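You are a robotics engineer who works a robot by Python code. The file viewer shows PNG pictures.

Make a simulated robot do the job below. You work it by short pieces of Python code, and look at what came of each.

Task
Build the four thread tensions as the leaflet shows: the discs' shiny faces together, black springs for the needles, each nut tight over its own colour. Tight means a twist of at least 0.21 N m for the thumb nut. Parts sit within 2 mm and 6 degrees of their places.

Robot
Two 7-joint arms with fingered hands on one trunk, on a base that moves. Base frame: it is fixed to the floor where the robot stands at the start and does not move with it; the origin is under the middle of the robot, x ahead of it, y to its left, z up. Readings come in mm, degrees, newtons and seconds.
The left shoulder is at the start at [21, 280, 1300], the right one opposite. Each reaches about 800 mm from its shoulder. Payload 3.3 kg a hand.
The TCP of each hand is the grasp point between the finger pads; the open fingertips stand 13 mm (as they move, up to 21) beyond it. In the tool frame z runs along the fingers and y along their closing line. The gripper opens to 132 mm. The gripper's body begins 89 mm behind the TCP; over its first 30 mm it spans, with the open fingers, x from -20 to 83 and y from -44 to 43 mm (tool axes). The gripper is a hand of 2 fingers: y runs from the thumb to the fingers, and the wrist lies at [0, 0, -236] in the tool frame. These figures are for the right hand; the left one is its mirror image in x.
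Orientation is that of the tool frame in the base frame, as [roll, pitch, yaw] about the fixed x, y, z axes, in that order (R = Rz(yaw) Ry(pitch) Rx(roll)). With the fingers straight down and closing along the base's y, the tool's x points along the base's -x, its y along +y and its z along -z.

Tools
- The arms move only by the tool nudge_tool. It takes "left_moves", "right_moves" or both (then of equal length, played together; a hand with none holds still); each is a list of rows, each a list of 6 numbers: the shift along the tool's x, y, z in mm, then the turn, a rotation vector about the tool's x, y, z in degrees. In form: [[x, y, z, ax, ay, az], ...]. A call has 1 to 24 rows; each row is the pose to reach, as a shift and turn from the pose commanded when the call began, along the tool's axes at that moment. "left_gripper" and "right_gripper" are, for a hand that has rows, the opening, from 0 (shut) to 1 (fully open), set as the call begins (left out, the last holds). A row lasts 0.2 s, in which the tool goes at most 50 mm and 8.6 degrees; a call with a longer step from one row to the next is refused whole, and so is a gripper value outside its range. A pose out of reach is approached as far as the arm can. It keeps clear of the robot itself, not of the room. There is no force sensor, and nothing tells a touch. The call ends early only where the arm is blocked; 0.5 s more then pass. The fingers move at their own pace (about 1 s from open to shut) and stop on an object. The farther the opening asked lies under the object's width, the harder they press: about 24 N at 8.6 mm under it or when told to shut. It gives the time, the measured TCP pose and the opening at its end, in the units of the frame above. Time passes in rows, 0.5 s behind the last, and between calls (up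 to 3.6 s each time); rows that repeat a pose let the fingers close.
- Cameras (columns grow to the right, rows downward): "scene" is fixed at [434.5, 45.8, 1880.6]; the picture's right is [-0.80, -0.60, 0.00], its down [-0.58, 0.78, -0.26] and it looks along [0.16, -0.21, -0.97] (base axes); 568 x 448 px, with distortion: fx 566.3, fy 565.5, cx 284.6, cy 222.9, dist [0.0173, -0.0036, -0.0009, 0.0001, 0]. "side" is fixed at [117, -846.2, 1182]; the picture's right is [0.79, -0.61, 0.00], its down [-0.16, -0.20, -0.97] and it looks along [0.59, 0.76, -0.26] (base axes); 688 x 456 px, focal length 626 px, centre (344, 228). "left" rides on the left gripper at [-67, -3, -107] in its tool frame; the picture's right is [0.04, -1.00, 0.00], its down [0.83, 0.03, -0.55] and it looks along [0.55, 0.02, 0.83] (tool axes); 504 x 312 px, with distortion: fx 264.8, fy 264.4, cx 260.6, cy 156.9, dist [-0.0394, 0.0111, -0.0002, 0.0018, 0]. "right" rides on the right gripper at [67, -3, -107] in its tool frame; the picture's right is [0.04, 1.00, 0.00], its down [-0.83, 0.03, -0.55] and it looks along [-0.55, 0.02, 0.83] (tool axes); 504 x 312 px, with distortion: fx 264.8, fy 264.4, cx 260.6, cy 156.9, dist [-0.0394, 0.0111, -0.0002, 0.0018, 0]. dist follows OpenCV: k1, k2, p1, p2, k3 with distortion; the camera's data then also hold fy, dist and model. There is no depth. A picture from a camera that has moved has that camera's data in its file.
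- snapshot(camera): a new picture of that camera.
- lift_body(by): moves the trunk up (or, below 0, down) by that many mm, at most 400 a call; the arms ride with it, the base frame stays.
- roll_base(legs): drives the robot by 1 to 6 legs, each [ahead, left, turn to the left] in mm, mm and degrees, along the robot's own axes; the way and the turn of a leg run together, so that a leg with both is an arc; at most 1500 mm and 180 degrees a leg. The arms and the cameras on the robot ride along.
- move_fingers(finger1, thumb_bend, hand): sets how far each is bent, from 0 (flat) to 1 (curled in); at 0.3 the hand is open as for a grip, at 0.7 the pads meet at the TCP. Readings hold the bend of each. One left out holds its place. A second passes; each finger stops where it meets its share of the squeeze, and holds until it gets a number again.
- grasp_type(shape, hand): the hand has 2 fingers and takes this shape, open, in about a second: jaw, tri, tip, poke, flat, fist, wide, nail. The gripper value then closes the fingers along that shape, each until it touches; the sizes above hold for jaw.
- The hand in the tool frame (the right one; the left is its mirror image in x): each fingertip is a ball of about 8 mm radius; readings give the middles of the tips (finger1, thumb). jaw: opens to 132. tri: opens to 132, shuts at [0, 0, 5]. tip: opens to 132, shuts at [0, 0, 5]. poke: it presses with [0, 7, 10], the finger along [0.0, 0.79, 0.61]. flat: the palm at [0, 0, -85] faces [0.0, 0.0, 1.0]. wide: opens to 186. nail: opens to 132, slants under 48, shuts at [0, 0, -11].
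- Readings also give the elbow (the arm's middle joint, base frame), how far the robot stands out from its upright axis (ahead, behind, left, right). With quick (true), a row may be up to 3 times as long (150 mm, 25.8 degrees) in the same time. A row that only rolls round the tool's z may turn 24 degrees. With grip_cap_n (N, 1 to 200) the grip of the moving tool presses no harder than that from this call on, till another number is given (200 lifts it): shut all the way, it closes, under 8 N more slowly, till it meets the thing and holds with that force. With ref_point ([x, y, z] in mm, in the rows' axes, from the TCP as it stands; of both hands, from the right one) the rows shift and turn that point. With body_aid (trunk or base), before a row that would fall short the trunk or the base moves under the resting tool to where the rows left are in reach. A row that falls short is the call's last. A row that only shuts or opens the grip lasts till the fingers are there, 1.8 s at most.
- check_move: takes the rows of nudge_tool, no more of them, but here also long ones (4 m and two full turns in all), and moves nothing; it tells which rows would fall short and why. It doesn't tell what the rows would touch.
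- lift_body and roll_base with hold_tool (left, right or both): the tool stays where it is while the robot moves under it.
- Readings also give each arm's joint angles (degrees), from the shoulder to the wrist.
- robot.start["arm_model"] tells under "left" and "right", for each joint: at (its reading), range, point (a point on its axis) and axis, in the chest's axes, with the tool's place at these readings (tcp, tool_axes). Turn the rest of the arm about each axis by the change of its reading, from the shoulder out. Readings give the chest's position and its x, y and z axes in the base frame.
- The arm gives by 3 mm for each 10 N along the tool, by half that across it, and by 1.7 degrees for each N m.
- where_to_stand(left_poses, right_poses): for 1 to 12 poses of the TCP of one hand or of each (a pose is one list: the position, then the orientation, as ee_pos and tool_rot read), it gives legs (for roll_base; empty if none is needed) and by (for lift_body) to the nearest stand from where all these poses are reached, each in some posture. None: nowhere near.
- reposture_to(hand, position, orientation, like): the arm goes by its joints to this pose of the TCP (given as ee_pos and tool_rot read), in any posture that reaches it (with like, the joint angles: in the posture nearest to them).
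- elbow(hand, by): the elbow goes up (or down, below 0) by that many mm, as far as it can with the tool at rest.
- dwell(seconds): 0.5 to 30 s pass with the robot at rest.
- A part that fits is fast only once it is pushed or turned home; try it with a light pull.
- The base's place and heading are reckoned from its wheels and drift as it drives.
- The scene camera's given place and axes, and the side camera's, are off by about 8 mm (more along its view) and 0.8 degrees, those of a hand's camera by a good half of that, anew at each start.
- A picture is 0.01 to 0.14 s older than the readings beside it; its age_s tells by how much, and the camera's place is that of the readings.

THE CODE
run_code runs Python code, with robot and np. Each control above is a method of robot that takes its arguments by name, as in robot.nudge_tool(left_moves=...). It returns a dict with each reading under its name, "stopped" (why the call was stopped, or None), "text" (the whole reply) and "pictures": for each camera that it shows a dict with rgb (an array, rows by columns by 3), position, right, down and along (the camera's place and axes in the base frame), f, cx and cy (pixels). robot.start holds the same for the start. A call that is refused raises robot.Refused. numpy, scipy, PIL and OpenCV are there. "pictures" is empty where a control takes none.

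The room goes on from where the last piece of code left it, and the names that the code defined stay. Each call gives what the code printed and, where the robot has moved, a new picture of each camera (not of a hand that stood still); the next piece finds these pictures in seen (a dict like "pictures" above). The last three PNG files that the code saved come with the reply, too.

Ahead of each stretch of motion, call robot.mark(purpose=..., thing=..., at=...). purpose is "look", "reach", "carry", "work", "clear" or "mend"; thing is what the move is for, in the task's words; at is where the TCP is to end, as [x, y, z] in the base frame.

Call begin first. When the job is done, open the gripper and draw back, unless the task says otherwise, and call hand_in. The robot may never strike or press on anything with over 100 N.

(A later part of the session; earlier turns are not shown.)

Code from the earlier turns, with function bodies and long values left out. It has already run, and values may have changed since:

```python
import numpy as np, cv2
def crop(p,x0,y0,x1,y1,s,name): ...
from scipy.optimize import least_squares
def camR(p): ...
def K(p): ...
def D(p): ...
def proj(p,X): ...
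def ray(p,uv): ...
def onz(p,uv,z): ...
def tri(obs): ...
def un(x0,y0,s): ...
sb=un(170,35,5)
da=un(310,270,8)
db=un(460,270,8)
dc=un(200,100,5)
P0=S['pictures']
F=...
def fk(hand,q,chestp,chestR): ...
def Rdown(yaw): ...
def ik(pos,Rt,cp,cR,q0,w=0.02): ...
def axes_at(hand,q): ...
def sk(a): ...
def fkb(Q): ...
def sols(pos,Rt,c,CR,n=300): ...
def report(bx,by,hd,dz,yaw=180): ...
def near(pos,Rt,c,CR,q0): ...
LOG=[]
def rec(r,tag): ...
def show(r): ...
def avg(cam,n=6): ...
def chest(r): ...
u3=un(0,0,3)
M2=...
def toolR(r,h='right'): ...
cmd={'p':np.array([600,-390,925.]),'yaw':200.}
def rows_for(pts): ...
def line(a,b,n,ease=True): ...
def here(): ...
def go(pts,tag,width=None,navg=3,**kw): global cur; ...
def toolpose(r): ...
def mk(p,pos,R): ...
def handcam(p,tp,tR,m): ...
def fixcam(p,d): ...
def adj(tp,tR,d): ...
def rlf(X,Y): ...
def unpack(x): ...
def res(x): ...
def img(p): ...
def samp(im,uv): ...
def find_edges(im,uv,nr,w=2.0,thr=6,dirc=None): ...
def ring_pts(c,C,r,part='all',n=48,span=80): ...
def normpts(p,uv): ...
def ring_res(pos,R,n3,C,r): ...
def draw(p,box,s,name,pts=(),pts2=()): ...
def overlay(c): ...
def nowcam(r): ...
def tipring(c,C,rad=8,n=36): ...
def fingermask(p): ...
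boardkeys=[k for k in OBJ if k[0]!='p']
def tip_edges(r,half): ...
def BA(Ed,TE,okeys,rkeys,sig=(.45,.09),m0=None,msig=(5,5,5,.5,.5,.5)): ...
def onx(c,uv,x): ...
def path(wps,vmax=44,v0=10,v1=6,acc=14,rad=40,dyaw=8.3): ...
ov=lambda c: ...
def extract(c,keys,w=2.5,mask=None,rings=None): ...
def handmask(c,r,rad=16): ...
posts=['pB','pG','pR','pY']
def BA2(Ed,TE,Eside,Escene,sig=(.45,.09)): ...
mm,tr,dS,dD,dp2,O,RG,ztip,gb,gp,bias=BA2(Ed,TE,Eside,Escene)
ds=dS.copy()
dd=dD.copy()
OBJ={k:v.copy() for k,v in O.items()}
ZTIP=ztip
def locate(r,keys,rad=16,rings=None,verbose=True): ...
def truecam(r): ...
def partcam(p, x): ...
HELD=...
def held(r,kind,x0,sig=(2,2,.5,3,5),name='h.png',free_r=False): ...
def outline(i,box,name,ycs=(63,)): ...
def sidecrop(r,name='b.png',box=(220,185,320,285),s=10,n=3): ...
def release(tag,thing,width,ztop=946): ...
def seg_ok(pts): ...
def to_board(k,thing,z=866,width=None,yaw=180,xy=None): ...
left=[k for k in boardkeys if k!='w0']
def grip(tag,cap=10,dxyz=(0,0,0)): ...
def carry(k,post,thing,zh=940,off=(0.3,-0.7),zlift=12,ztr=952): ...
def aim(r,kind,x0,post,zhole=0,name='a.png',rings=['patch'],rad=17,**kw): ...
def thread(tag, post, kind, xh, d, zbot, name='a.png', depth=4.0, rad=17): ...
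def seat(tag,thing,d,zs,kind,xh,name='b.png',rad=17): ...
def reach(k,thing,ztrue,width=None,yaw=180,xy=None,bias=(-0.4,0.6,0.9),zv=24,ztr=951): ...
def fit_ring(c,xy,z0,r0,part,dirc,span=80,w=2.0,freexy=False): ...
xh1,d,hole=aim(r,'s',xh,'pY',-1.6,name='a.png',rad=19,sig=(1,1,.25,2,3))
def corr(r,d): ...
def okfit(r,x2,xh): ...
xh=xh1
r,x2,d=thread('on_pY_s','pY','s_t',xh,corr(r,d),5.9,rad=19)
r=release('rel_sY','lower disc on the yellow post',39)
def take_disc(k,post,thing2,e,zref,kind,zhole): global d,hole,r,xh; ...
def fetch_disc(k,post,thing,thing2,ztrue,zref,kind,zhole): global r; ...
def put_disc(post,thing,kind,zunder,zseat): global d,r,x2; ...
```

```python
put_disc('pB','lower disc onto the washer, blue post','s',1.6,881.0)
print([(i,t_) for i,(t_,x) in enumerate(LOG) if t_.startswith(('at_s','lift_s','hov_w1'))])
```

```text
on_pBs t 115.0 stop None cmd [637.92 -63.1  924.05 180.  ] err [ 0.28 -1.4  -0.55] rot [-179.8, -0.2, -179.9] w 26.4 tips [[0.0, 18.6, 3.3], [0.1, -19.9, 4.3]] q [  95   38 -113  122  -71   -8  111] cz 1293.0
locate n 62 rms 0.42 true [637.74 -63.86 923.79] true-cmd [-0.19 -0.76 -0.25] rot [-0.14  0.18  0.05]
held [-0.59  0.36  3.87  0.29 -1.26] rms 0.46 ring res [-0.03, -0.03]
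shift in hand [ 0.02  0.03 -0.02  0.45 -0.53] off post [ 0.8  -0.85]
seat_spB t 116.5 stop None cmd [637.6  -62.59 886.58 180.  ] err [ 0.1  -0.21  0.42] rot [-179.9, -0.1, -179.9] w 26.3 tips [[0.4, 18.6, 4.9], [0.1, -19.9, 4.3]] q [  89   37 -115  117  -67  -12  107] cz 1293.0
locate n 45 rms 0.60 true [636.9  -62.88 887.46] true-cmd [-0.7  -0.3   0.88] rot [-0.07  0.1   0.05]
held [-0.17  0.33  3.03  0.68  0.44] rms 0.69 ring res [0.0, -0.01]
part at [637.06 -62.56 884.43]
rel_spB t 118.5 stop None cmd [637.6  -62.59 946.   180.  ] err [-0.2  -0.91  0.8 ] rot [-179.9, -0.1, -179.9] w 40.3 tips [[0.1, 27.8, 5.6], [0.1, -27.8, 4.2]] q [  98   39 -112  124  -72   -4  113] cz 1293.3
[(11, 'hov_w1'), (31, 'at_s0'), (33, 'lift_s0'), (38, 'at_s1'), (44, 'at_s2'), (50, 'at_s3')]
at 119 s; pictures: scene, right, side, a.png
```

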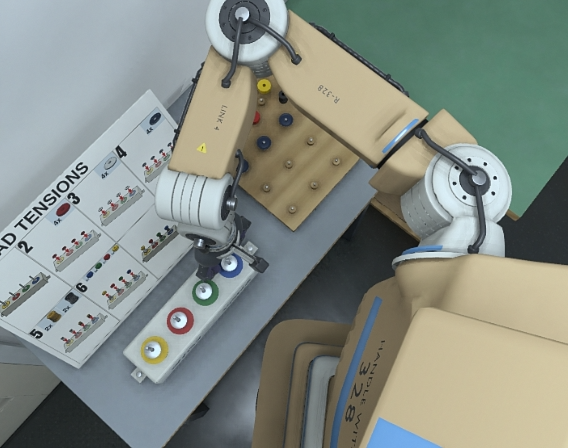

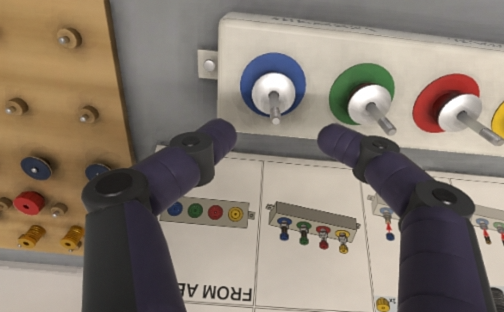

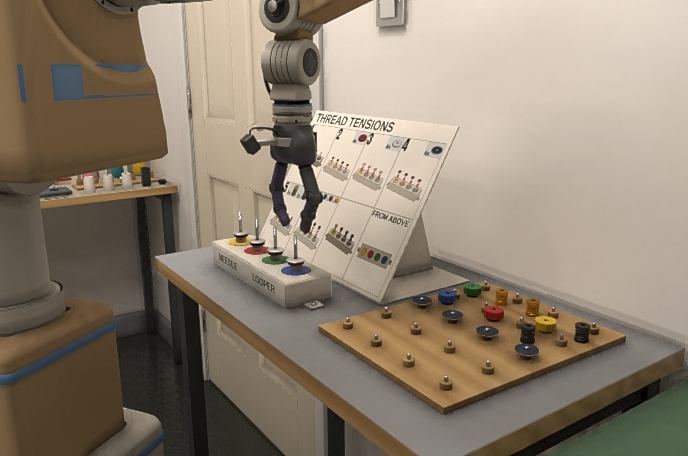

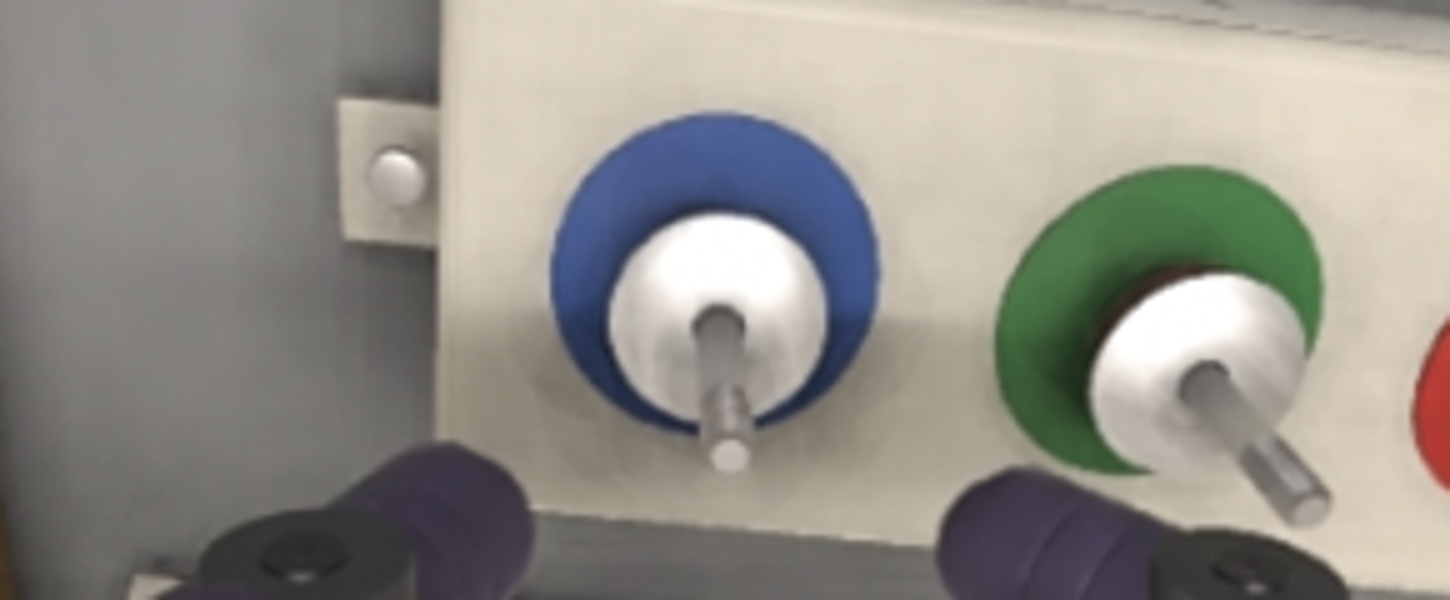

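```python
def L(tag): return [x for t_,x in LOG if t_==tag][-1]
side0=fixcam(P0['side'],dd);scene0=fixcam(P0['scene'],ds)
PEG={}
for j,(a_,b_) in enumerate([(sb(447,128),db(1070,435)),(sb(565,221),db(813,526)),(sb(338,233),db(747,308)),(sb(457,328),db(492,387)),(sb(227,340),db(459,197)),(sb(349,440),db(210,270)),(sb(116,455),db(203,100)),(sb(235,553),da(1158,160))]):
    X,e=tri([(scene0,a_),(side0,b_)]);PEG[j]=X;print('peg',j,X,e)
LO={}
for k in ['nY','nR','nG','nB','k0','k1','g0','g1','lf_tr','lf_br']:
    obs=[(scene0,F[k][0]),(side0,F[k][1])]
    if k in M2: obs.append((nowcam(LOG[2][1]),u3(*M2[k])))
    X,e=tri(obs);LO[k]=X;print(k,X,e)
print('support',tri([(side0,dc(1160,838)),(nowcam(LOG[2][1]),u3(1120,935))]))
crop(L('at_s1')['pictures']['right'],170,200,420,312,6,'a.png');crop(L('lift_s0')['pictures']['right'],200,180,420,312,6,'b.png');crop(L('at_s3')['pictures']['right'],130,180,420,312,5,'c.png')
```

```text
peg 0 [ 860.49 -441.31  840.  ] [array([-0.1, -0.7]), array([-1. ,  0.5])]
peg 1 [ 795.46 -435.79  840.72] [array([-0.1, -0.6]), array([-0.8,  0.4])]
peg 2 [ 866.25 -375.55  840.47] [array([-0.1, -0.5]), array([-0.7,  0.3])]
peg 3 [ 800.88 -370.09  841.54] [array([-0.1, -0.4]), array([-0.5,  0.2])]
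peg 4 [ 871.74 -309.96  840.83] [array([-0. , -0.2]), array([-0.3,  0.1])]
peg 5 [ 805.51 -304.91  841.38] [array([-0.1, -0.4]), array([-0.5,  0.2])]
peg 6 [ 876.15 -244.26  840.43] [array([-0.1, -0.5]), array([-0.6,  0.3])]
peg 7 [ 811.08 -239.    842.09] [array([-0.1, -0.3]), array([-0.4,  0.1])]
nY [ 815.86 -398.89  844.82] [array([ 0., -0.]), array([-0. ,  0.1]), array([0. , 0.2])]
nR [ 791.98 -330.49  845.26] [array([-0. , -0.1]), array([0., 0.]), array([ 0.1, -0.1])]
nG [ 840.64 -249.62  845.26] [array([-0., -0.]), array([ 0.1, -0.1]), array([ 0.2, -0.2])]
nB [ 787.44 -246.05  845.69] [array([0., 0.]), array([-0.,  0.]), array([-0.1,  0. ])]
k0 [ 827.74 -445.65  850.74] [array([-0. , -0.1]), array([-0.1,  0.1])]
k1 [ 770.37 -403.77  851.14] [array([ 0. , -0.1]), array([0., 0.]), array([ 0.2, -0. ])]
g0 [ 850.44 -353.35  850.64] [array([-0. , -0.2]), array([-0.2,  0. ]), array([ 0. , -0.1])]
g1 [ 847.94 -299.76  850.93] [array([-0.,  0.]), array([-0.1, -0.1]), array([-0.1, -0.1])]
lf_tr [ 868.43 -183.95 1083.78] [array([-0. , -0.2]), array([-0.2,  0.1])]
lf_br [ 717.43 -173.24  823.9 ] [array([-0.1, -0.2]), array([-0.2,  0.1])]
support (array([ 845.94, -141.68,  846.76]), [array([-6.6, -0.7]), array([-8.2,  1. ])])
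at 119 s; pictures: a.png, b.png, c.png
```

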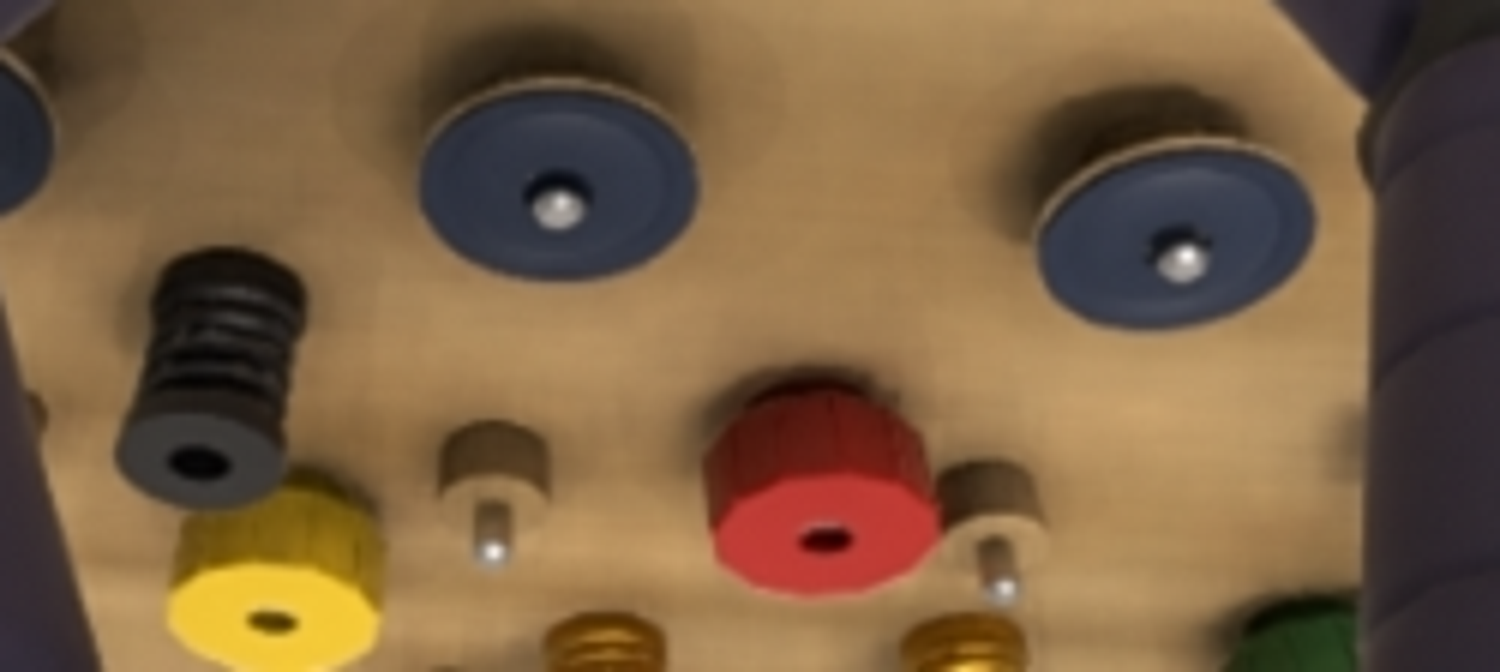

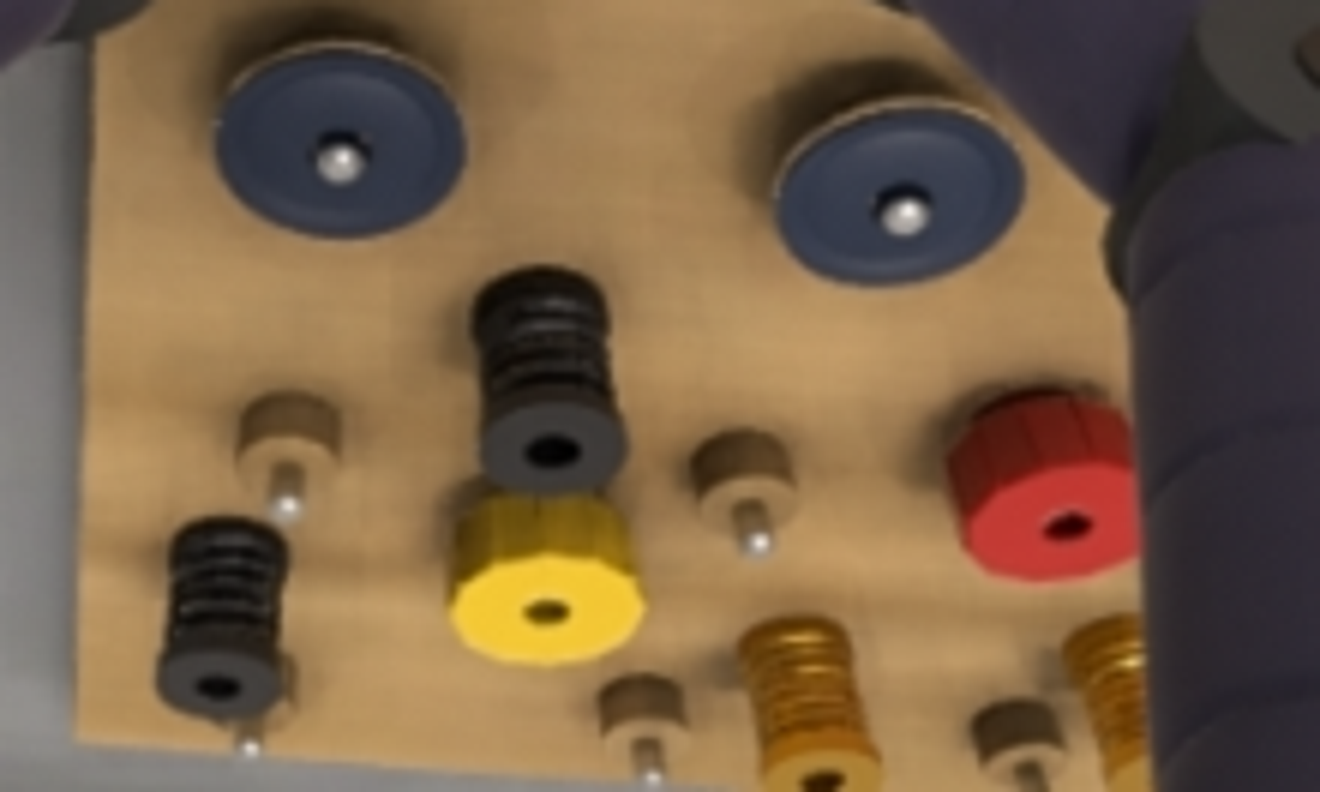

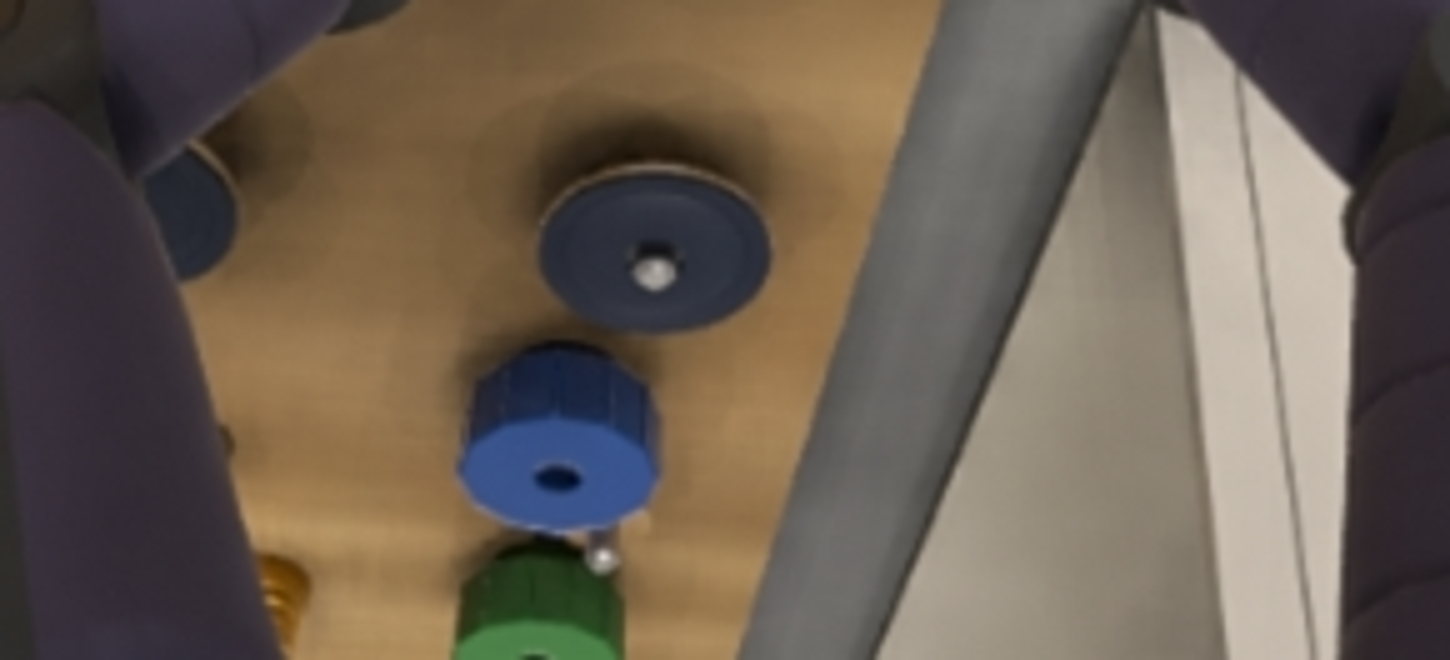

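```python
def hand_pts(w):
    h=w/2+8.2;dh=h-29.1
    fin=[(0,h,5,8.2),(0,41.7+0.8*dh,-14.4,10),(0,49.8+0.5*dh,-46.5,12.5),(0,26,-90,12)]
    thu=[(0,-h,5,8.2),(0,-36.8-0.8*dh,-16.4,10),(0,-52.5-0.5*dh,-46.6,13),(0,-26,-90,12)]
    P=[]
    for ch in (fin,thu):
        for a,b in zip(ch[:-1],ch[1:]): P+=list(np.linspace(a,b,8))
    for s in (1,-1):
        for x in (-3.5,3.5): P+=[(x,s*(h+2.5),13.3,2),(x,s*(h+7),7,2.5)]
    for z in (-105,-120,-135):
        for y in (-24,0,24): P.append((0,y,z,24))
    for x in (30,50,70): P.append((x,-3,-115,20))
    for z in (-150,-175,-200): P.append((0,0,z,40))
    P+=[(0,0,-236,52)]
    return np.array(P,float)
CYL={}
for j,X in PEG.items():
    i_,j_=(4 if j%2==0 else 3),j//2
    a=gb[2];xy=gb[:2]+66*(i_*np.array([np.cos(a),np.sin(a)])+j_*np.array([-np.sin(a),np.cos(a)]))
    CYL['peg%d'%j]=(xy,7.2,838.2);CYL['pin%d'%j]=(xy,2.7,845)
for k in boardkeys: CYL['ped'+k]=(OBJ[k],7.2,838.2);CYL['pin'+k]=(OBJ[k],2.7,845)
for k in ['d0','d1','d2','d3']: CYL[k]=(OBJ[k],15,842)
for k in ['nY','nR','nG','nB']: CYL[k]=(LO[k][:2],14.5,846)
for k in ['k0','k1','g0','g1']: CYL[k]=(LO[k][:2],9.5,851.5)
for k in posts: CYL[k]=(OBJ[k],3,922.6)
LA=LO['lf_br'];LU=LO['lf_tr']-LA;LL=np.linalg.norm(LU);LU=LU/LL;LV=np.array([0.071,0.9975,0]);LN=np.cross(LU,LV)
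def clear(pose,w,skip=(),board=False):
    H=hand_pts(w);P=np.array(pose[:3])+H[:,:3]@Rdown(pose[3]).T;rad=H[:,3];out={}
    for k,(xy,r_,zt) in CYL.items():
        if k in skip or k[3:] in skip: continue
        out[k]=(np.hypot(np.maximum(np.linalg.norm(P[:,:2]-xy,axis=1)-r_,0),np.maximum(P[:,2]-zt,0))-rad).min()
    q=P-LA;u=q@LU;v=q@LV;n=q@LN
    out['leaflet']=(np.sqrt((u-np.clip(u,0,LL))**2+(v-np.clip(v,0,430))**2+np.maximum(np.abs(n)-3,0)**2)-rad).min()
    k=min(out,key=out.get);return round(float(out[k]),1),k
print(CYL['peg7'],CYL['peg0'])
for k,z,w in [('d0',845.3,40),('d1',845.3,40),('d2',845.3,40),('d3',845.3,40)]:
    print(k,[(yw,)+clear([*CYL[k][0],z,yw],w,[k]) for yw in (170,180,190,200,210)])
gone=['d0','d1','d2','d3']
for k in ['k1','k0','g0','g1']:
    print(k,[(yw,)+clear([*CYL[k][0],851,yw],28,[k]+gone) for yw in range(120,250,15)])
gone+=['k1','k0','g0','g1']
for k in ['nY','nR','nG','nB']:
    print(k,[(yw,)+clear([*CYL[k][0],845.3,yw],38,[k]+gone) for yw in range(120,280,15)])
```

```text
(array([ 812.1 , -239.38]), 7.2, 838.2) (array([ 861.95, -442.05]), 7.2, 838.2)
d0 [(170, 9.1, 'd1'), (180, 9.0, 'd1'), (190, 10.9, 'd1'), (200, 14.5, 'd1'), (210, 19.3, 'd1')]
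d1 [(170, 9.2, 'd2'), (180, 9.1, 'd2'), (190, 10.6, 'k1'), (200, 5.5, 'k1'), (210, 1.6, 'k1')]
d2 [(170, 9.0, 'd3'), (180, 8.9, 'd3'), (190, 10.8, 'd3'), (200, 14.4, 'd3'), (210, 12.0, 'nR')]
d3 [(170, -2.9, 'leaflet'), (180, -1.5, 'leaflet'), (190, 3.5, 'leaflet'), (200, 9.1, 'leaflet'), (210, 6.4, 'nB')]
k1 [(120, 2.5, 'nY'), (135, 8.0, 'nY'), (150, 8.3, 'peg3'), (165, 12.4, 'peg3'), (180, 14.0, 'peg1'), (195, 8.0, 'peg1'), (210, 5.3, 'peg1'), (225, 5.3, 'peg1'), (240, 7.5, 'nY')]
k0 [(120, 3.3, 'peg0'), (135, 8.6, 'peg0'), (150, 12.2, 'nY'), (165, 6.3, 'nY'), (180, 2.1, 'nY'), (195, 0.7, 'nY'), (210, 2.4, 'nY'), (225, 3.9, 'peg1'), (240, -0.8, 'peg1')]
g0 [(120, 13.0, 'nY'), (135, 10.4, 'nY'), (150, 10.3, 'nY'), (165, 8.1, 'g1'), (180, 4.2, 'peg2'), (195, -2.0, 'peg2'), (210, -4.0, 'pin2'), (225, -3.5, 'pin2'), (240, -1.2, 'peg2')]
g1 [(120, 7.5, 'peg5'), (135, 13.5, 'peg5'), (150, 11.7, 'nG'), (165, 6.2, 'nG'), (180, 3.0, 'nG'), (195, 2.8, 'nG'), (210, 3.5, 'peg4'), (225, -2.0, 'peg4'), (240, -5.3, 'pin4')]
nY [(120, 9.3, 'peg1'), (135, 1.7, 'peg1'), (150, -1.1, 'peg1'), (165, -0.3, 'peg1'), (180, -0.7, 'peg3'), (195, -6.1, 'peg3'), (210, -8.4, 'pin3'), (225, -4.7, 'peg3'), (240, 1.8, 'peg3'), (255, 8.8, 'peg3'), (270, 15.4, 'peg3')]
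nR [(120, -0.5, 'peg5'), (135, -6.1, 'peg5'), (150, -8.5, 'pin5'), (165, -6.0, 'peg5'), (180, -1.0, 'peg3'), (195, -2.0, 'peg3'), (210, 0.5, 'peg3'), (225, 8.1, 'peg3'), (240, 15.0, 'peg3'), (255, 19.0, 'peg5'), (270, 12.9, 'peg5')]
nG [(120, -8.4, 'leaflet'), (135, 3.9, 'leaflet'), (150, 14.8, 'peg6'), (165, 17.2, 'leaflet'), (180, 17.2, 'leaflet'), (195, 11.5, 'peg7'), (210, 4.8, 'peg7'), (225, -2.1, 'peg7'), (240, -6.1, 'peg7'), (255, -8.4, 'pin7'), (270, -4.4, 'peg7')]
nB [(120, -6.1, 'peg7'), (135, -1.4, 'peg7'), (150, 5.0, 'peg7'), (165, 11.1, 'peg7'), (180, 16.8, 'peg7'), (195, 13.1, 'leaflet'), (210, 15.0, 'leaflet'), (225, 11.2, 'peg7'), (240, 5.1, 'peg7'), (255, -1.3, 'peg7'), (270, -6.1, 'peg7')]
at 119 s; pictures: none, as the robot has not moved
```

```python
def fit_multi(views,xy0,z0,r0,dirc,part='all',w=2.5,post=None,rfix=False,span=80):
    x=np.r_[xy0,z0,r0]
    for it in range(3):
        E=[]
        for c in views:
            uv,nr,sc=ring_pts(c,x[:3],x[3],part,n=40,span=span);e,ok=find_edges(img(c),uv,nr,w if it==0 else 1.5,4,dirc)
            mk_=c.get('mask')
            if mk_ is not None:
                ii=np.clip(np.round(e).astype(int),0,[mk_.shape[1]-1,mk_.shape[0]-1]);ok&=~mk_[ii[:,1],ii[:,0]]
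            if post is not None:
                a,b=proj(c,[np.r_[OBJ[post],x[2]],np.r_[OBJ[post],924]]);t=np.clip((e-a)@(b-a)/((b-a)@(b-a)),0,1)
                ok&=np.linalg.norm(e-a-t[:,None]*(b-a),axis=1)>9
            if ok.sum()>3: E.append((c['position'],camR(c),normpts(c,e[ok]),sc[ok]))
        s=least_squares(lambda x:np.concatenate([ring_res(p_,R,n3,x[:3],x[3])*sc/.35 for p_,R,n3,sc in E]+[[(x[3]-r0)/(0.03 if rfix else 1)]]),x,loss='soft_l1');x=s.x
    return x,round(float(np.sqrt(np.mean(s.fun**2))),2)
def views(tags,keys=None):
    out=[]
    for t_ in tags:
        x=L(t_)
        if 'true' not in x: locate(x,keys or posts,rad=0,rings=['patch'] if keys is None else None,verbose=False)
        c=truecam(x);c['mask']=fingermask(c);out.append(c)
    return out
V=views(['rel_spR','rel_spG','rel_spB','hov_pG_s2','hov_pB_s3'])
print('Y',fit_multi([V[0],V[1],V[3]],OBJ['pY'],882.7,14.55,(-1,-1,-1.5),post='pY'),'R',fit_multi(V,OBJ['pR'],882.7,14.55,(-1,-1,-1.5),post='pR'),'G',fit_multi([V[1],V[2],V[4]],OBJ['pG'],882.7,14.55,(-1,-1,-1.5),post='pG'))
HELD['d_on']=[(0,14.41,'far',62,(1,.7,0),.19),(0,14.41,'near',62,(1,.7,0),.19)]
HELD['d_t']=HELD['d_on']
HELD['d']=HELD['d_on']
def path_clear(pts,w,skip):
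    P=[here()]+list(pts);best=(999,'')
    for a,b in zip(P[:-1],P[1:]):
        for s in (0.33,0.67,1):
            q=np.array(a)+(np.array(b)-np.array(a))*s;best=min(best,clear(q,w,skip)+(tuple(np.round(q)),))
    return best
GONE=[]
def seg_ok(pts,w=40,skip=None):
    pc=path_clear(pts,w,GONE+(skip or []));print('clearance',pc)
    if pc[0]<2.5: raise RuntimeError('too close')
    ck=robot.check_move(right_moves=rows_for(pts))['text']
    if not ck.startswith('every'): raise RuntimeError(ck)
GONE.append('d0')
r=reach('d0','first upper disc, shiny face down',845.3,bias=(-0.7,0.1,-0.2))
tp,tR=locate(r,left,rad=0);e=np.r_[OBJ['d0']+[0.2,0],845.3]-tp;print('to go',e)
crop(r['pictures']['right'],200,85,360,185,8,'b.png')
```

```text
Y (array([648.56, 134.75, 883.1 ,  14.34]), 1.19) R (array([644.91,  69.4 , 882.99,  14.56]), 0.61) G (array([641.92,   3.66, 882.97,  14.56]), 0.59)
clearance (8.4, 'pB', (np.float64(638.0), np.float64(-94.0), np.float64(946.0), np.float64(180.0)))
at_d0 t 122.6 stop None cmd [ 731.02 -431.55  845.5   180.  ] err [-0.32 -1.25  0.2 ] rot [-179.9, -0.1, -179.9] w 40.3 tips [[0.1, 27.8, 5.6], [0.1, -27.8, 4.2]] q [  85   88 -124   84  -51    4   26] cz 1296.6
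locate n 34 rms 0.74 true [ 729.56 -432.05  844.88] true-cmd [-1.46 -0.5  -0.62] rot [0.09 0.15 0.06]
to go [0.96 0.6  0.42]
at 123 s; pictures: scene, right, side, b.png
```

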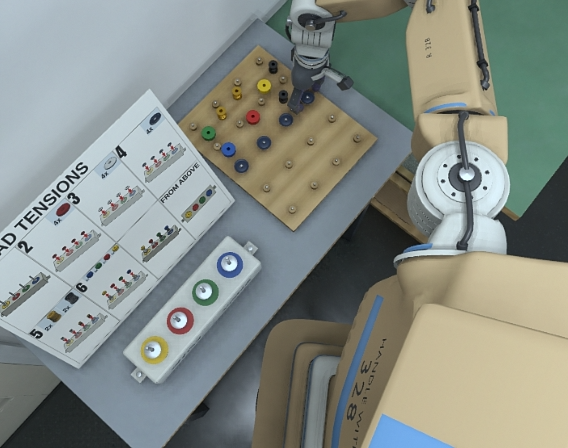

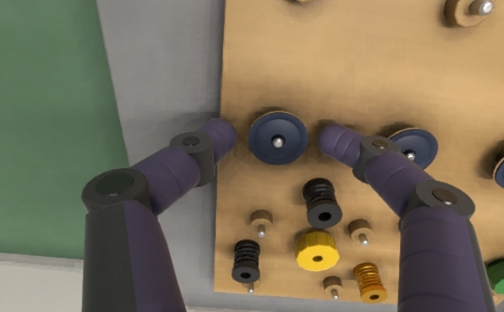

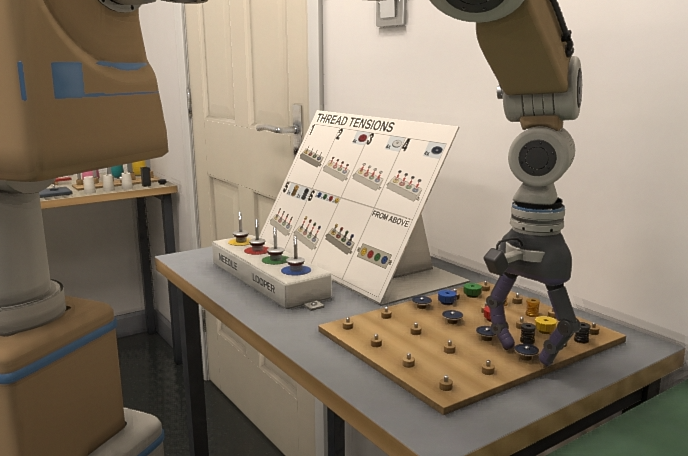

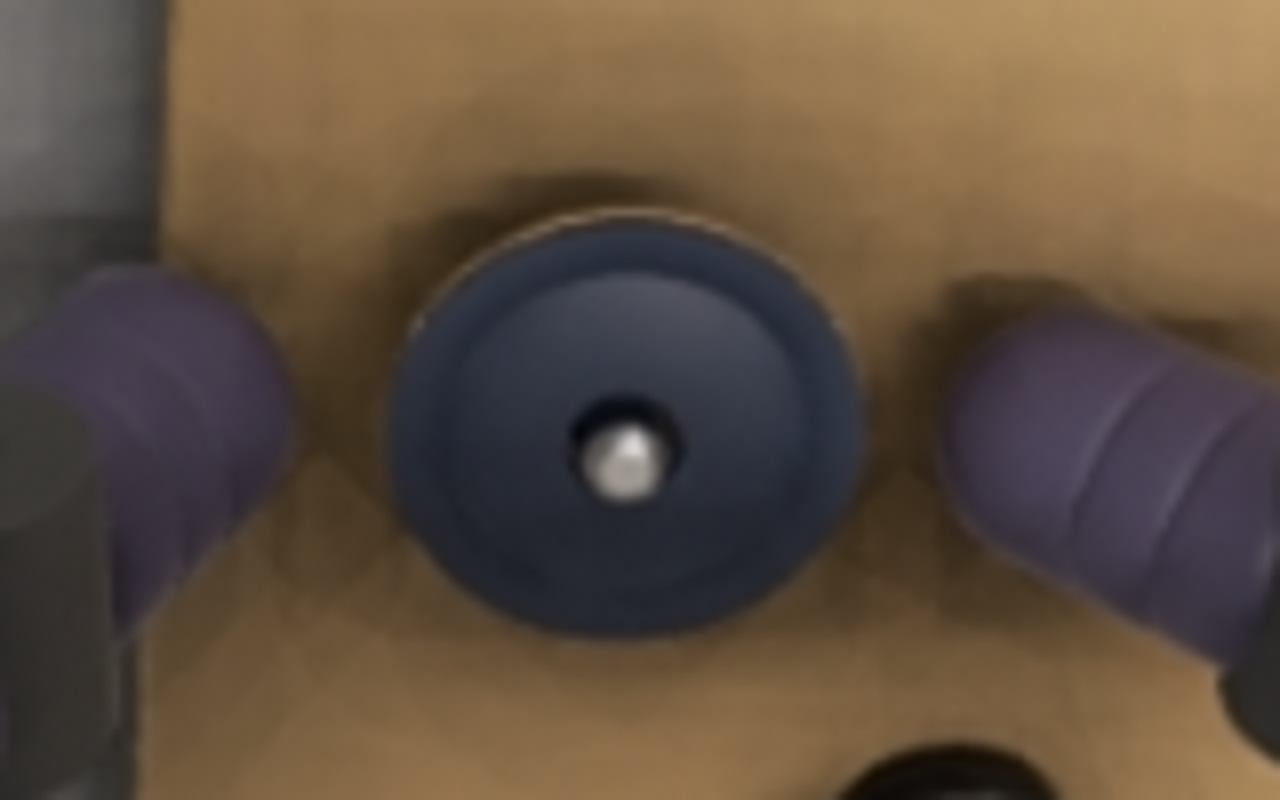

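```python
def carry(k,post,thing,zh=940,off=(0.3,-0.7),zlift=12,ztr=954,w=30,yaw=180,xmid=None):
    h=here();x,y=OBJ[post]+off
    robot.mark(purpose='carry',thing=thing,at=[x,y,zh])
    up=[[h[0],h[1],h[2]+4,h[3]],[h[0],h[1],h[2]+zlift,h[3]]]
    sv=(cmd['p'].copy(),cmd['yaw']);cmd['p']=np.array(up[-1][:3])
    w1=[h[0]-4,h[1]+(5 if h[1]<-280 else -1),h[2]+48,h[3]+0.05*(yaw-h[3])]
    if y>-40: wps=[w1,[640+0.1*(h[0]-640),-140,ztr,yaw+0.15*(h[3]-yaw)],[x,y-22,ztr+2,yaw],[x,y,zh,yaw]]
    else: wps=[w1,[x*0.85+0.15*h[0],y-45,ztr+2,yaw],[x,y,zh,yaw]]
    try: pts=up+path(wps,v0=20)
    finally: cmd['p'],cmd['yaw']=sv
    seg_ok(pts,w,[post])
    return go(pts,'hov_'+post+'_'+k,navg=4)
take_disc('d0','pY','upper disc to the yellow post',0.8*e,840.77,'d',-2.65)
```

```text
grip_d0 t 124.1 stop None cmd [ 731.79 -431.06  845.84  180.  ] err [-0.39 -0.44 -0.04] rot [-179.9, -0.1, -179.9] w 26.1 tips [[0.0, 19.2, 3.8], [0.8, -20.6, 3.4]] q [  85   88 -124   83  -51    4   26] cz 1296.6
locate n 16 rms 0.86 true [ 730.28 -431.9   845.86] true-cmd [-1.5  -0.83  0.03] rot [-0.1   0.07  0.12]
held [-0.43 -0.34  4.76 -0.61 -2.89] rms 0.56 ring res [0.13, 0.09]
clearance (13.0, 'd1', (np.float64(732.0), np.float64(-431.0), np.float64(847.0), np.float64(180.0)))
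hov_pY_d0 t 129.1 stop None cmd [649.11 134.77 937.   180.  ] err [-0.21  0.63 -1.3 ] rot [-179.8, -0.1, -179.9] w 25.2 tips [[-0.1, 19.1, 4.9], [0.0, -20.3, 4.1]] q [  95    1 -113   75  -68   10  105] cz 1296.3
locate n 86 rms 0.59 true [648.82 134.77 936.56] true-cmd [-0.29 -0.01 -0.44] rot [-0.15  0.1   0.06]
held [-0.54  0.11  4.7   0.72 -2.02] rms 0.72 ring res [0.14, 0.11]
hole [649.44 134.82 929.21] correction [-0.3   0.08]
at 129 s; pictures: scene, right, side, b.png, c.png
```

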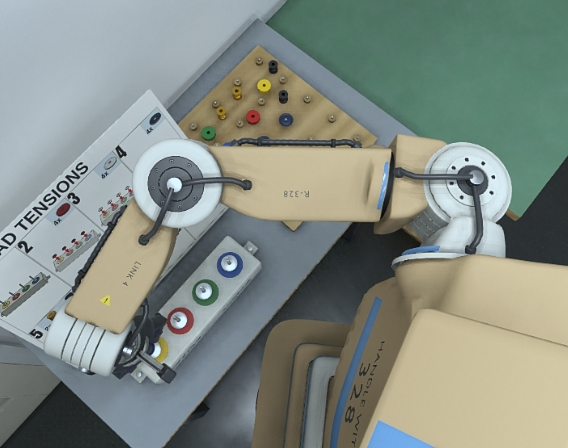

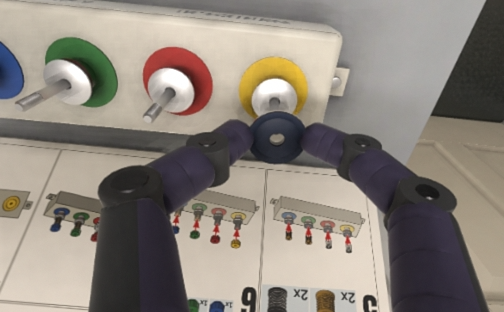

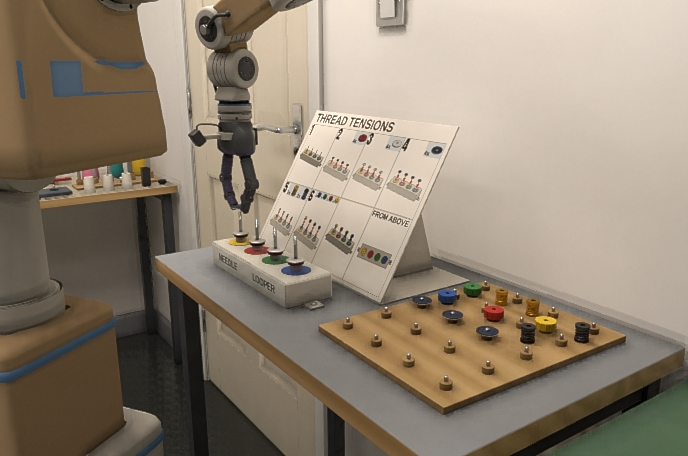

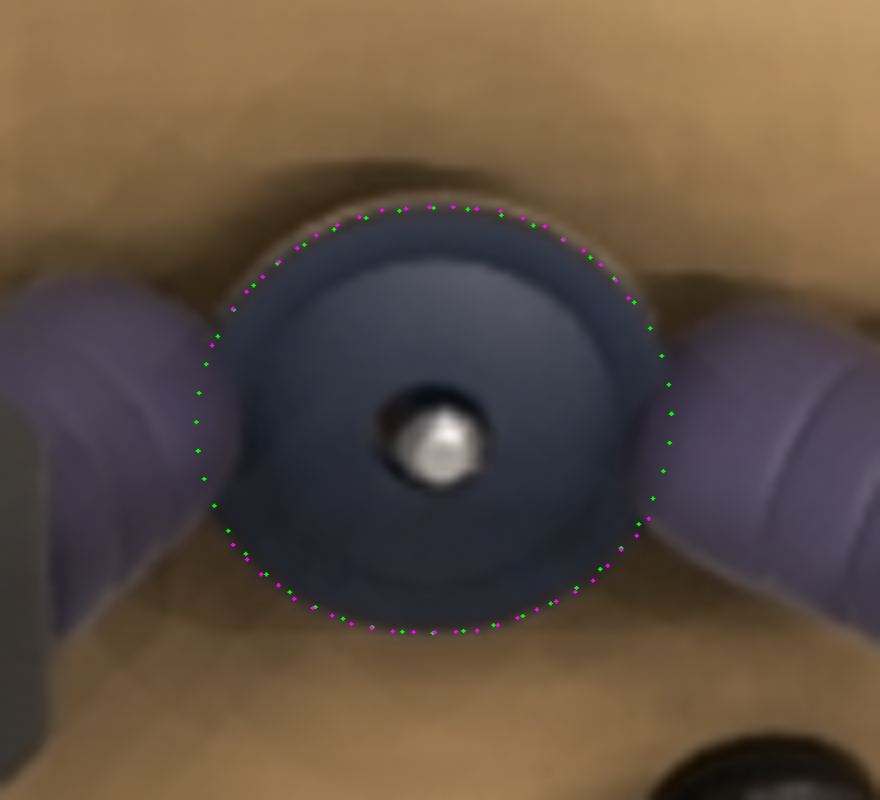

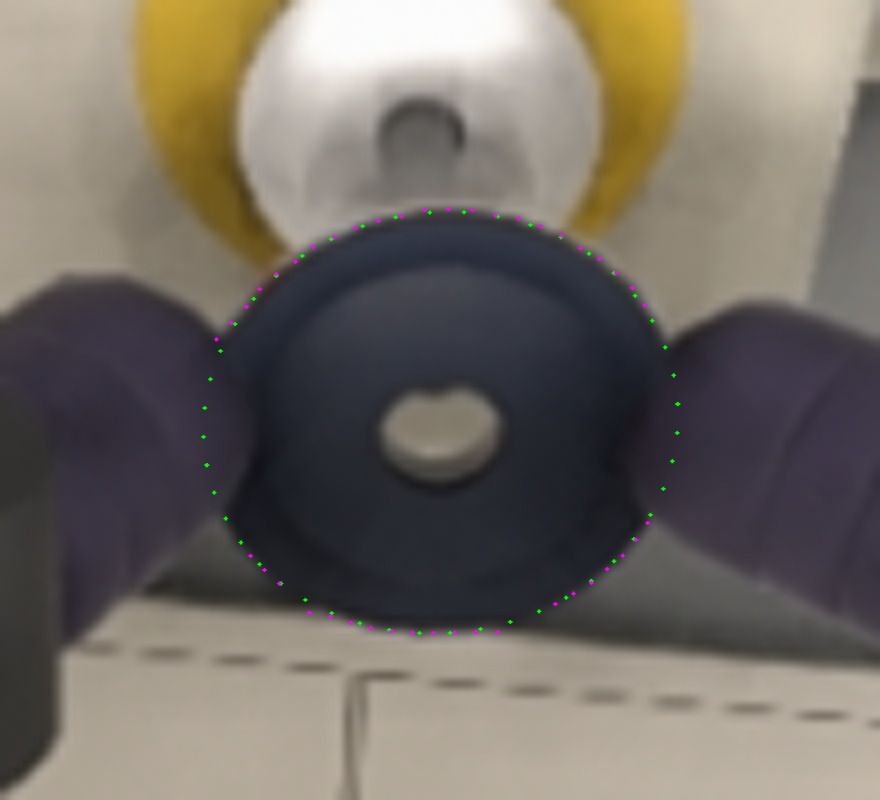

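```python
put_disc('pY','upper disc onto the lower disc, yellow post','d',2.65,885.2)
GONE.append('d1')
fetch_disc('d1','pR','second upper disc, shiny face down','upper disc to the red post',845.4,840.77,'d',-2.65)
```

```text
on_pYd t 130.2 stop None cmd [648.88 134.75 925.91 180.  ] err [-0.58 -0.25  0.19] rot [-179.8, -0.1, -179.9] w 25.2 tips [[-0.1, 19.1, 4.9], [0.0, -20.3, 4.1]] q [  95    0 -116   75  -66   11  106] cz 1293.7
locate n 82 rms 0.57 true [648.33 134.76 926.88] true-cmd [-0.54  0.01  0.97] rot [-0.15  0.09  0.03]
held [-0.67  0.13  4.56  0.81 -3.73] rms 0.49 ring res [0.11, 0.11]
shift in hand [-0.13  0.03 -0.14  0.09 -1.71] off post [-0.14 -0.02]
seat_dpY t 131.4 stop None cmd [649.11 134.76 892.65 180.  ] err [ 0.39 -1.16  0.75] rot [-179.8, -0.1, -179.9] w 23.1 tips [[0.0, 17.7, 4.8], [-0.8, -19.8, 3.8]] q [  91   -1 -118   71  -64    9  104] cz 1293.7
locate n 59 rms 0.63 true [648.25 134.62 893.74] true-cmd [-0.86 -0.15  1.1 ] rot [-0.17  0.12  0.07]
held [-1.3   0.66  5.33  0.71 -3.65] rms 0.73 ring res [0.11, 0.07]
part at [649.54 135.26 888.41]
rel_dpY t 133.5 stop None cmd [649.11 134.76 946.   180.  ] err [-0.71 -0.66  0.1 ] rot [-179.9, -0.1, -179.9] w 40.4 tips [[0.3, 26.5, 4.9], [0.1, -27.4, 3.9]] q [  97    1 -113   77  -69   12  106] cz 1293.7
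clearance (8.8, 'pR', (np.float64(648.0), np.float64(102.0), np.float64(947.0), np.float64(180.0)))
at_d1 t 138.0 stop None cmd [ 736.39 -365.87  845.5   180.  ] err [-0.59 -0.73 -0.2 ] rot [-179.9, -0.1, -179.9] w 39.9 tips [[0.3, 26.5, 4.9], [0.1, -27.4, 3.9]] q [  89   82 -127   91  -52   -1   38] cz 1295.0
locate n 32 rms 0.89 true [ 735.13 -365.36  843.79] true-cmd [-1.26  0.51 -1.71] rot [0.09 0.15 0.02]
to go [ 0.76 -0.31  1.61]
grip_d1 t 138.7 stop None cmd [ 736.92 -366.08  846.62  180.  ] err [-1.02  0.88 -0.32] rot [-179.9, -0.2, -179.9] w 28.8 tips [[0.0, 21.0, 5.0], [-0.2, -22.1, 3.7]] q [  90   82 -127   91  -52   -1   38] cz 1295.0
locate n 11 rms 0.65 true [ 735.97 -365.82  845.77] true-cmd [-0.94  0.26 -0.85] rot [-0.08  0.17  0.1 ]
held [-0.04 -0.3   4.97  0.19 -1.94] rms 0.46 ring res [0.12, 0.08]
clearance (14.2, 'd2', (np.float64(737.0), np.float64(-366.0), np.float64(848.0), np.float64(180.0)))
hov_pR_d1 t 143.1 stop None cmd [645.68  68.81 937.   180.  ] err [-0.18 -3.01  0.6 ] rot [-179.9, -0.1, -179.9] w 24.3 tips [[0.4, 19.2, 5.2], [0.2, -19.6, 4.1]] q [  98   14 -114   97  -67    5  112] cz 1290.4
locate n 101 rms 0.56 true [646.58  66.72 937.64] true-cmd [ 0.89 -2.09  0.64] rot [-0.06  0.06  0.05]
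held [-0.29 -0.29  4.92 -0.52 -2.51] rms 0.64 ring res [0.11, 0.09]
hole [646.98  66.45 930.07] correction [-1.65  2.51]
at 143 s; pictures: scene, right, side, a.png, b.png, c.png
```

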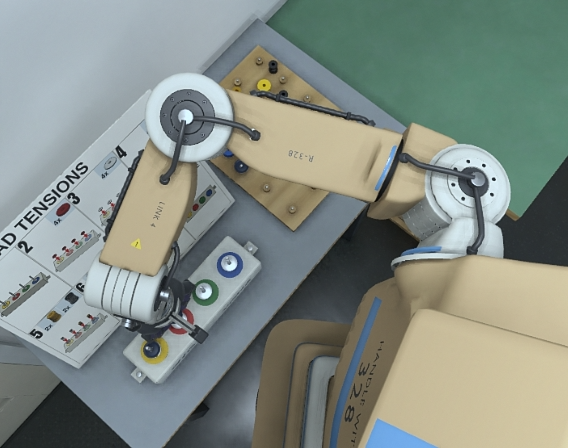

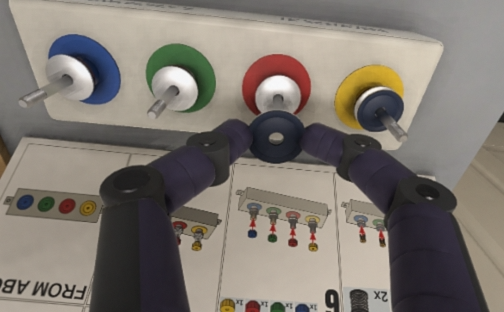

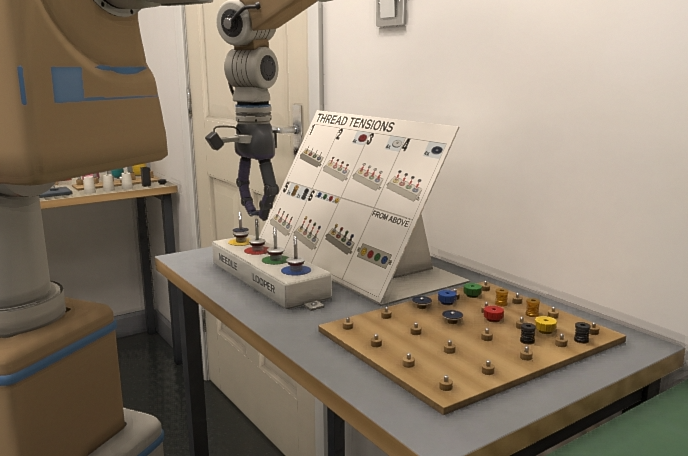

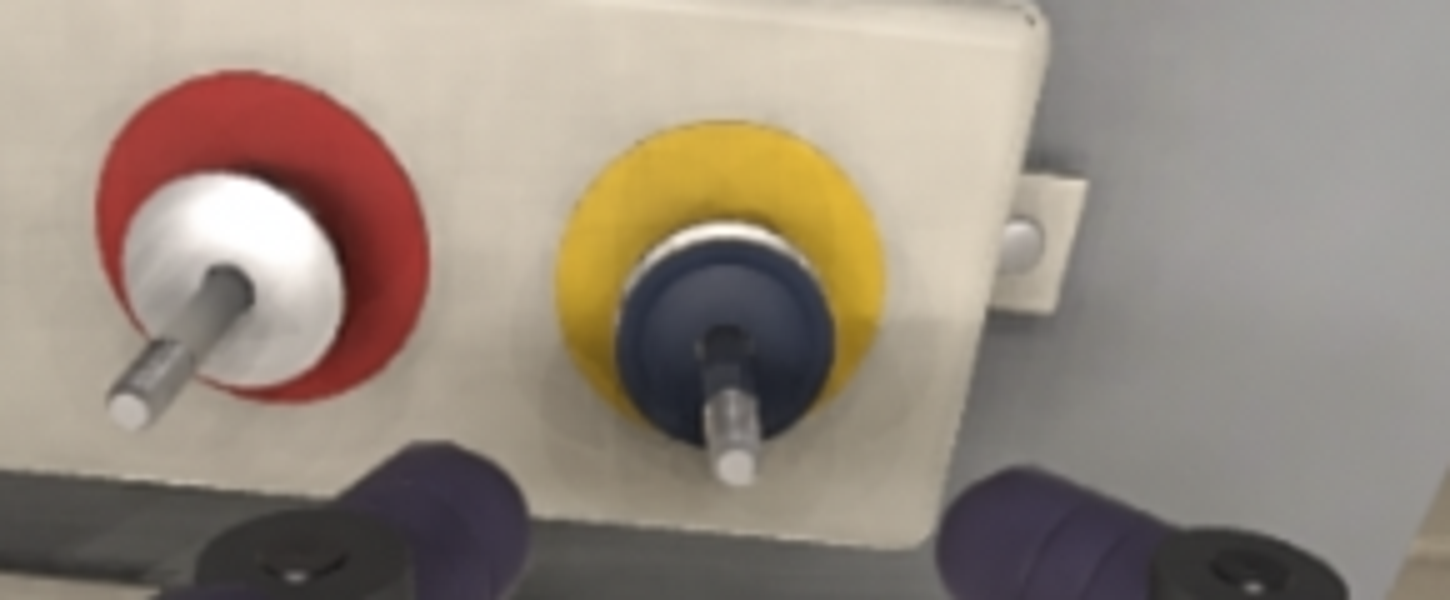

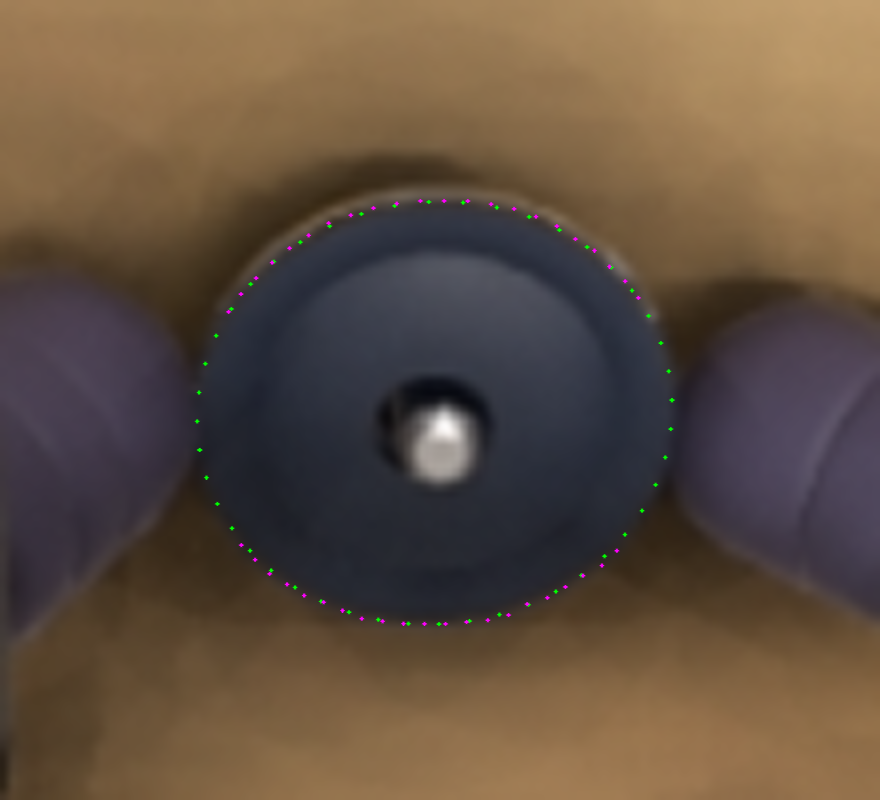

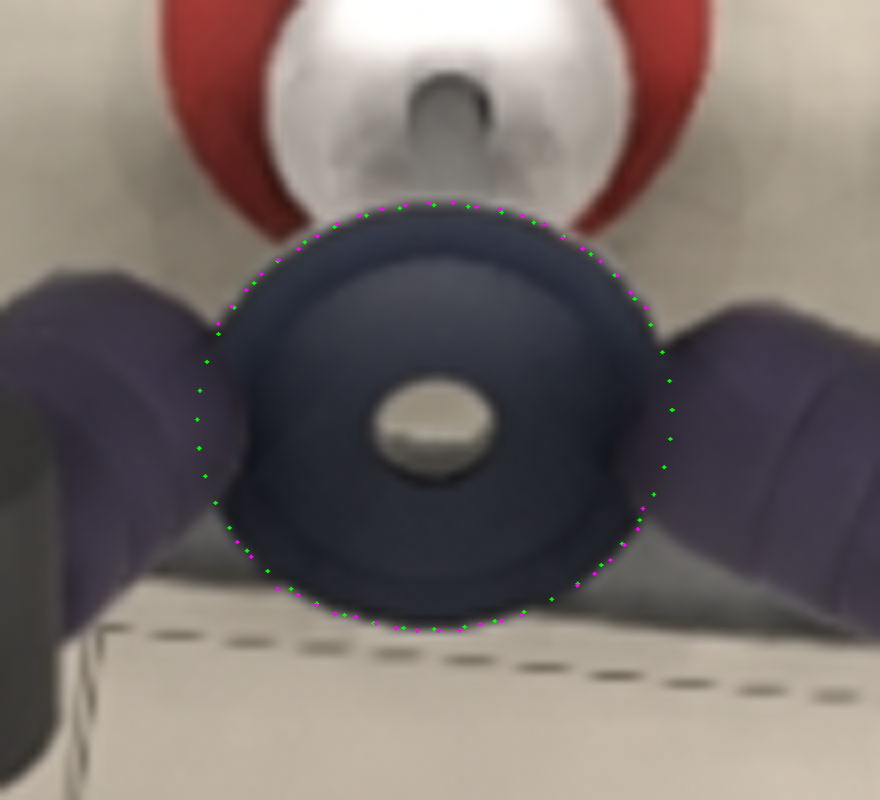

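```python
def grip(tag,cap=10,dxyz=(0,0,0)):
    h=here();h[:3]+=dxyz
    return go([h]*(3 if np.linalg.norm(dxyz)>0.95 else 1),tag,width=0,grip_cap_n=cap)
def refine(post,kind,zhole,zbot,rad=19):
    global r,xh,d,hole
    h=here();xy=h[:2]+corr(r,d);z=ZTIP+zbot+3
    r=go([[*xy,0.5*(h[2]+z),h[3]],[*xy,z,h[3]]],'fine_'+post+kind,navg=4)
    xh,d,hole=aim(r,kind,xh,post,zhole,name='c.png',rad=rad,sig=(1,1,.25,2,3))
refine('pR','d',-2.65,xh[2]+2.65)
```

```text
fine_pRd t 143.9 stop None cmd [644.63  70.28 933.14 180.  ] err [0.87 0.12 0.26] rot [-179.8, -0.1, -179.9] w 24.3 tips [[0.4, 19.2, 5.2], [0.2, -19.6, 4.1]] q [  98   13 -114   96  -67    5  112] cz 1290.4
locate n 98 rms 0.58 true [645.1   69.99 933.84] true-cmd [ 0.47 -0.29  0.7 ] rot [-0.04  0.09  0.05]
held [-0.32 -0.26  4.92 -0.71 -2.78] rms 0.57 ring res [0.11, 0.09]
hole [645.54  69.76 926.28] correction [-0.21 -0.8 ]
at 144 s; pictures: scene, right, side, c.png
```

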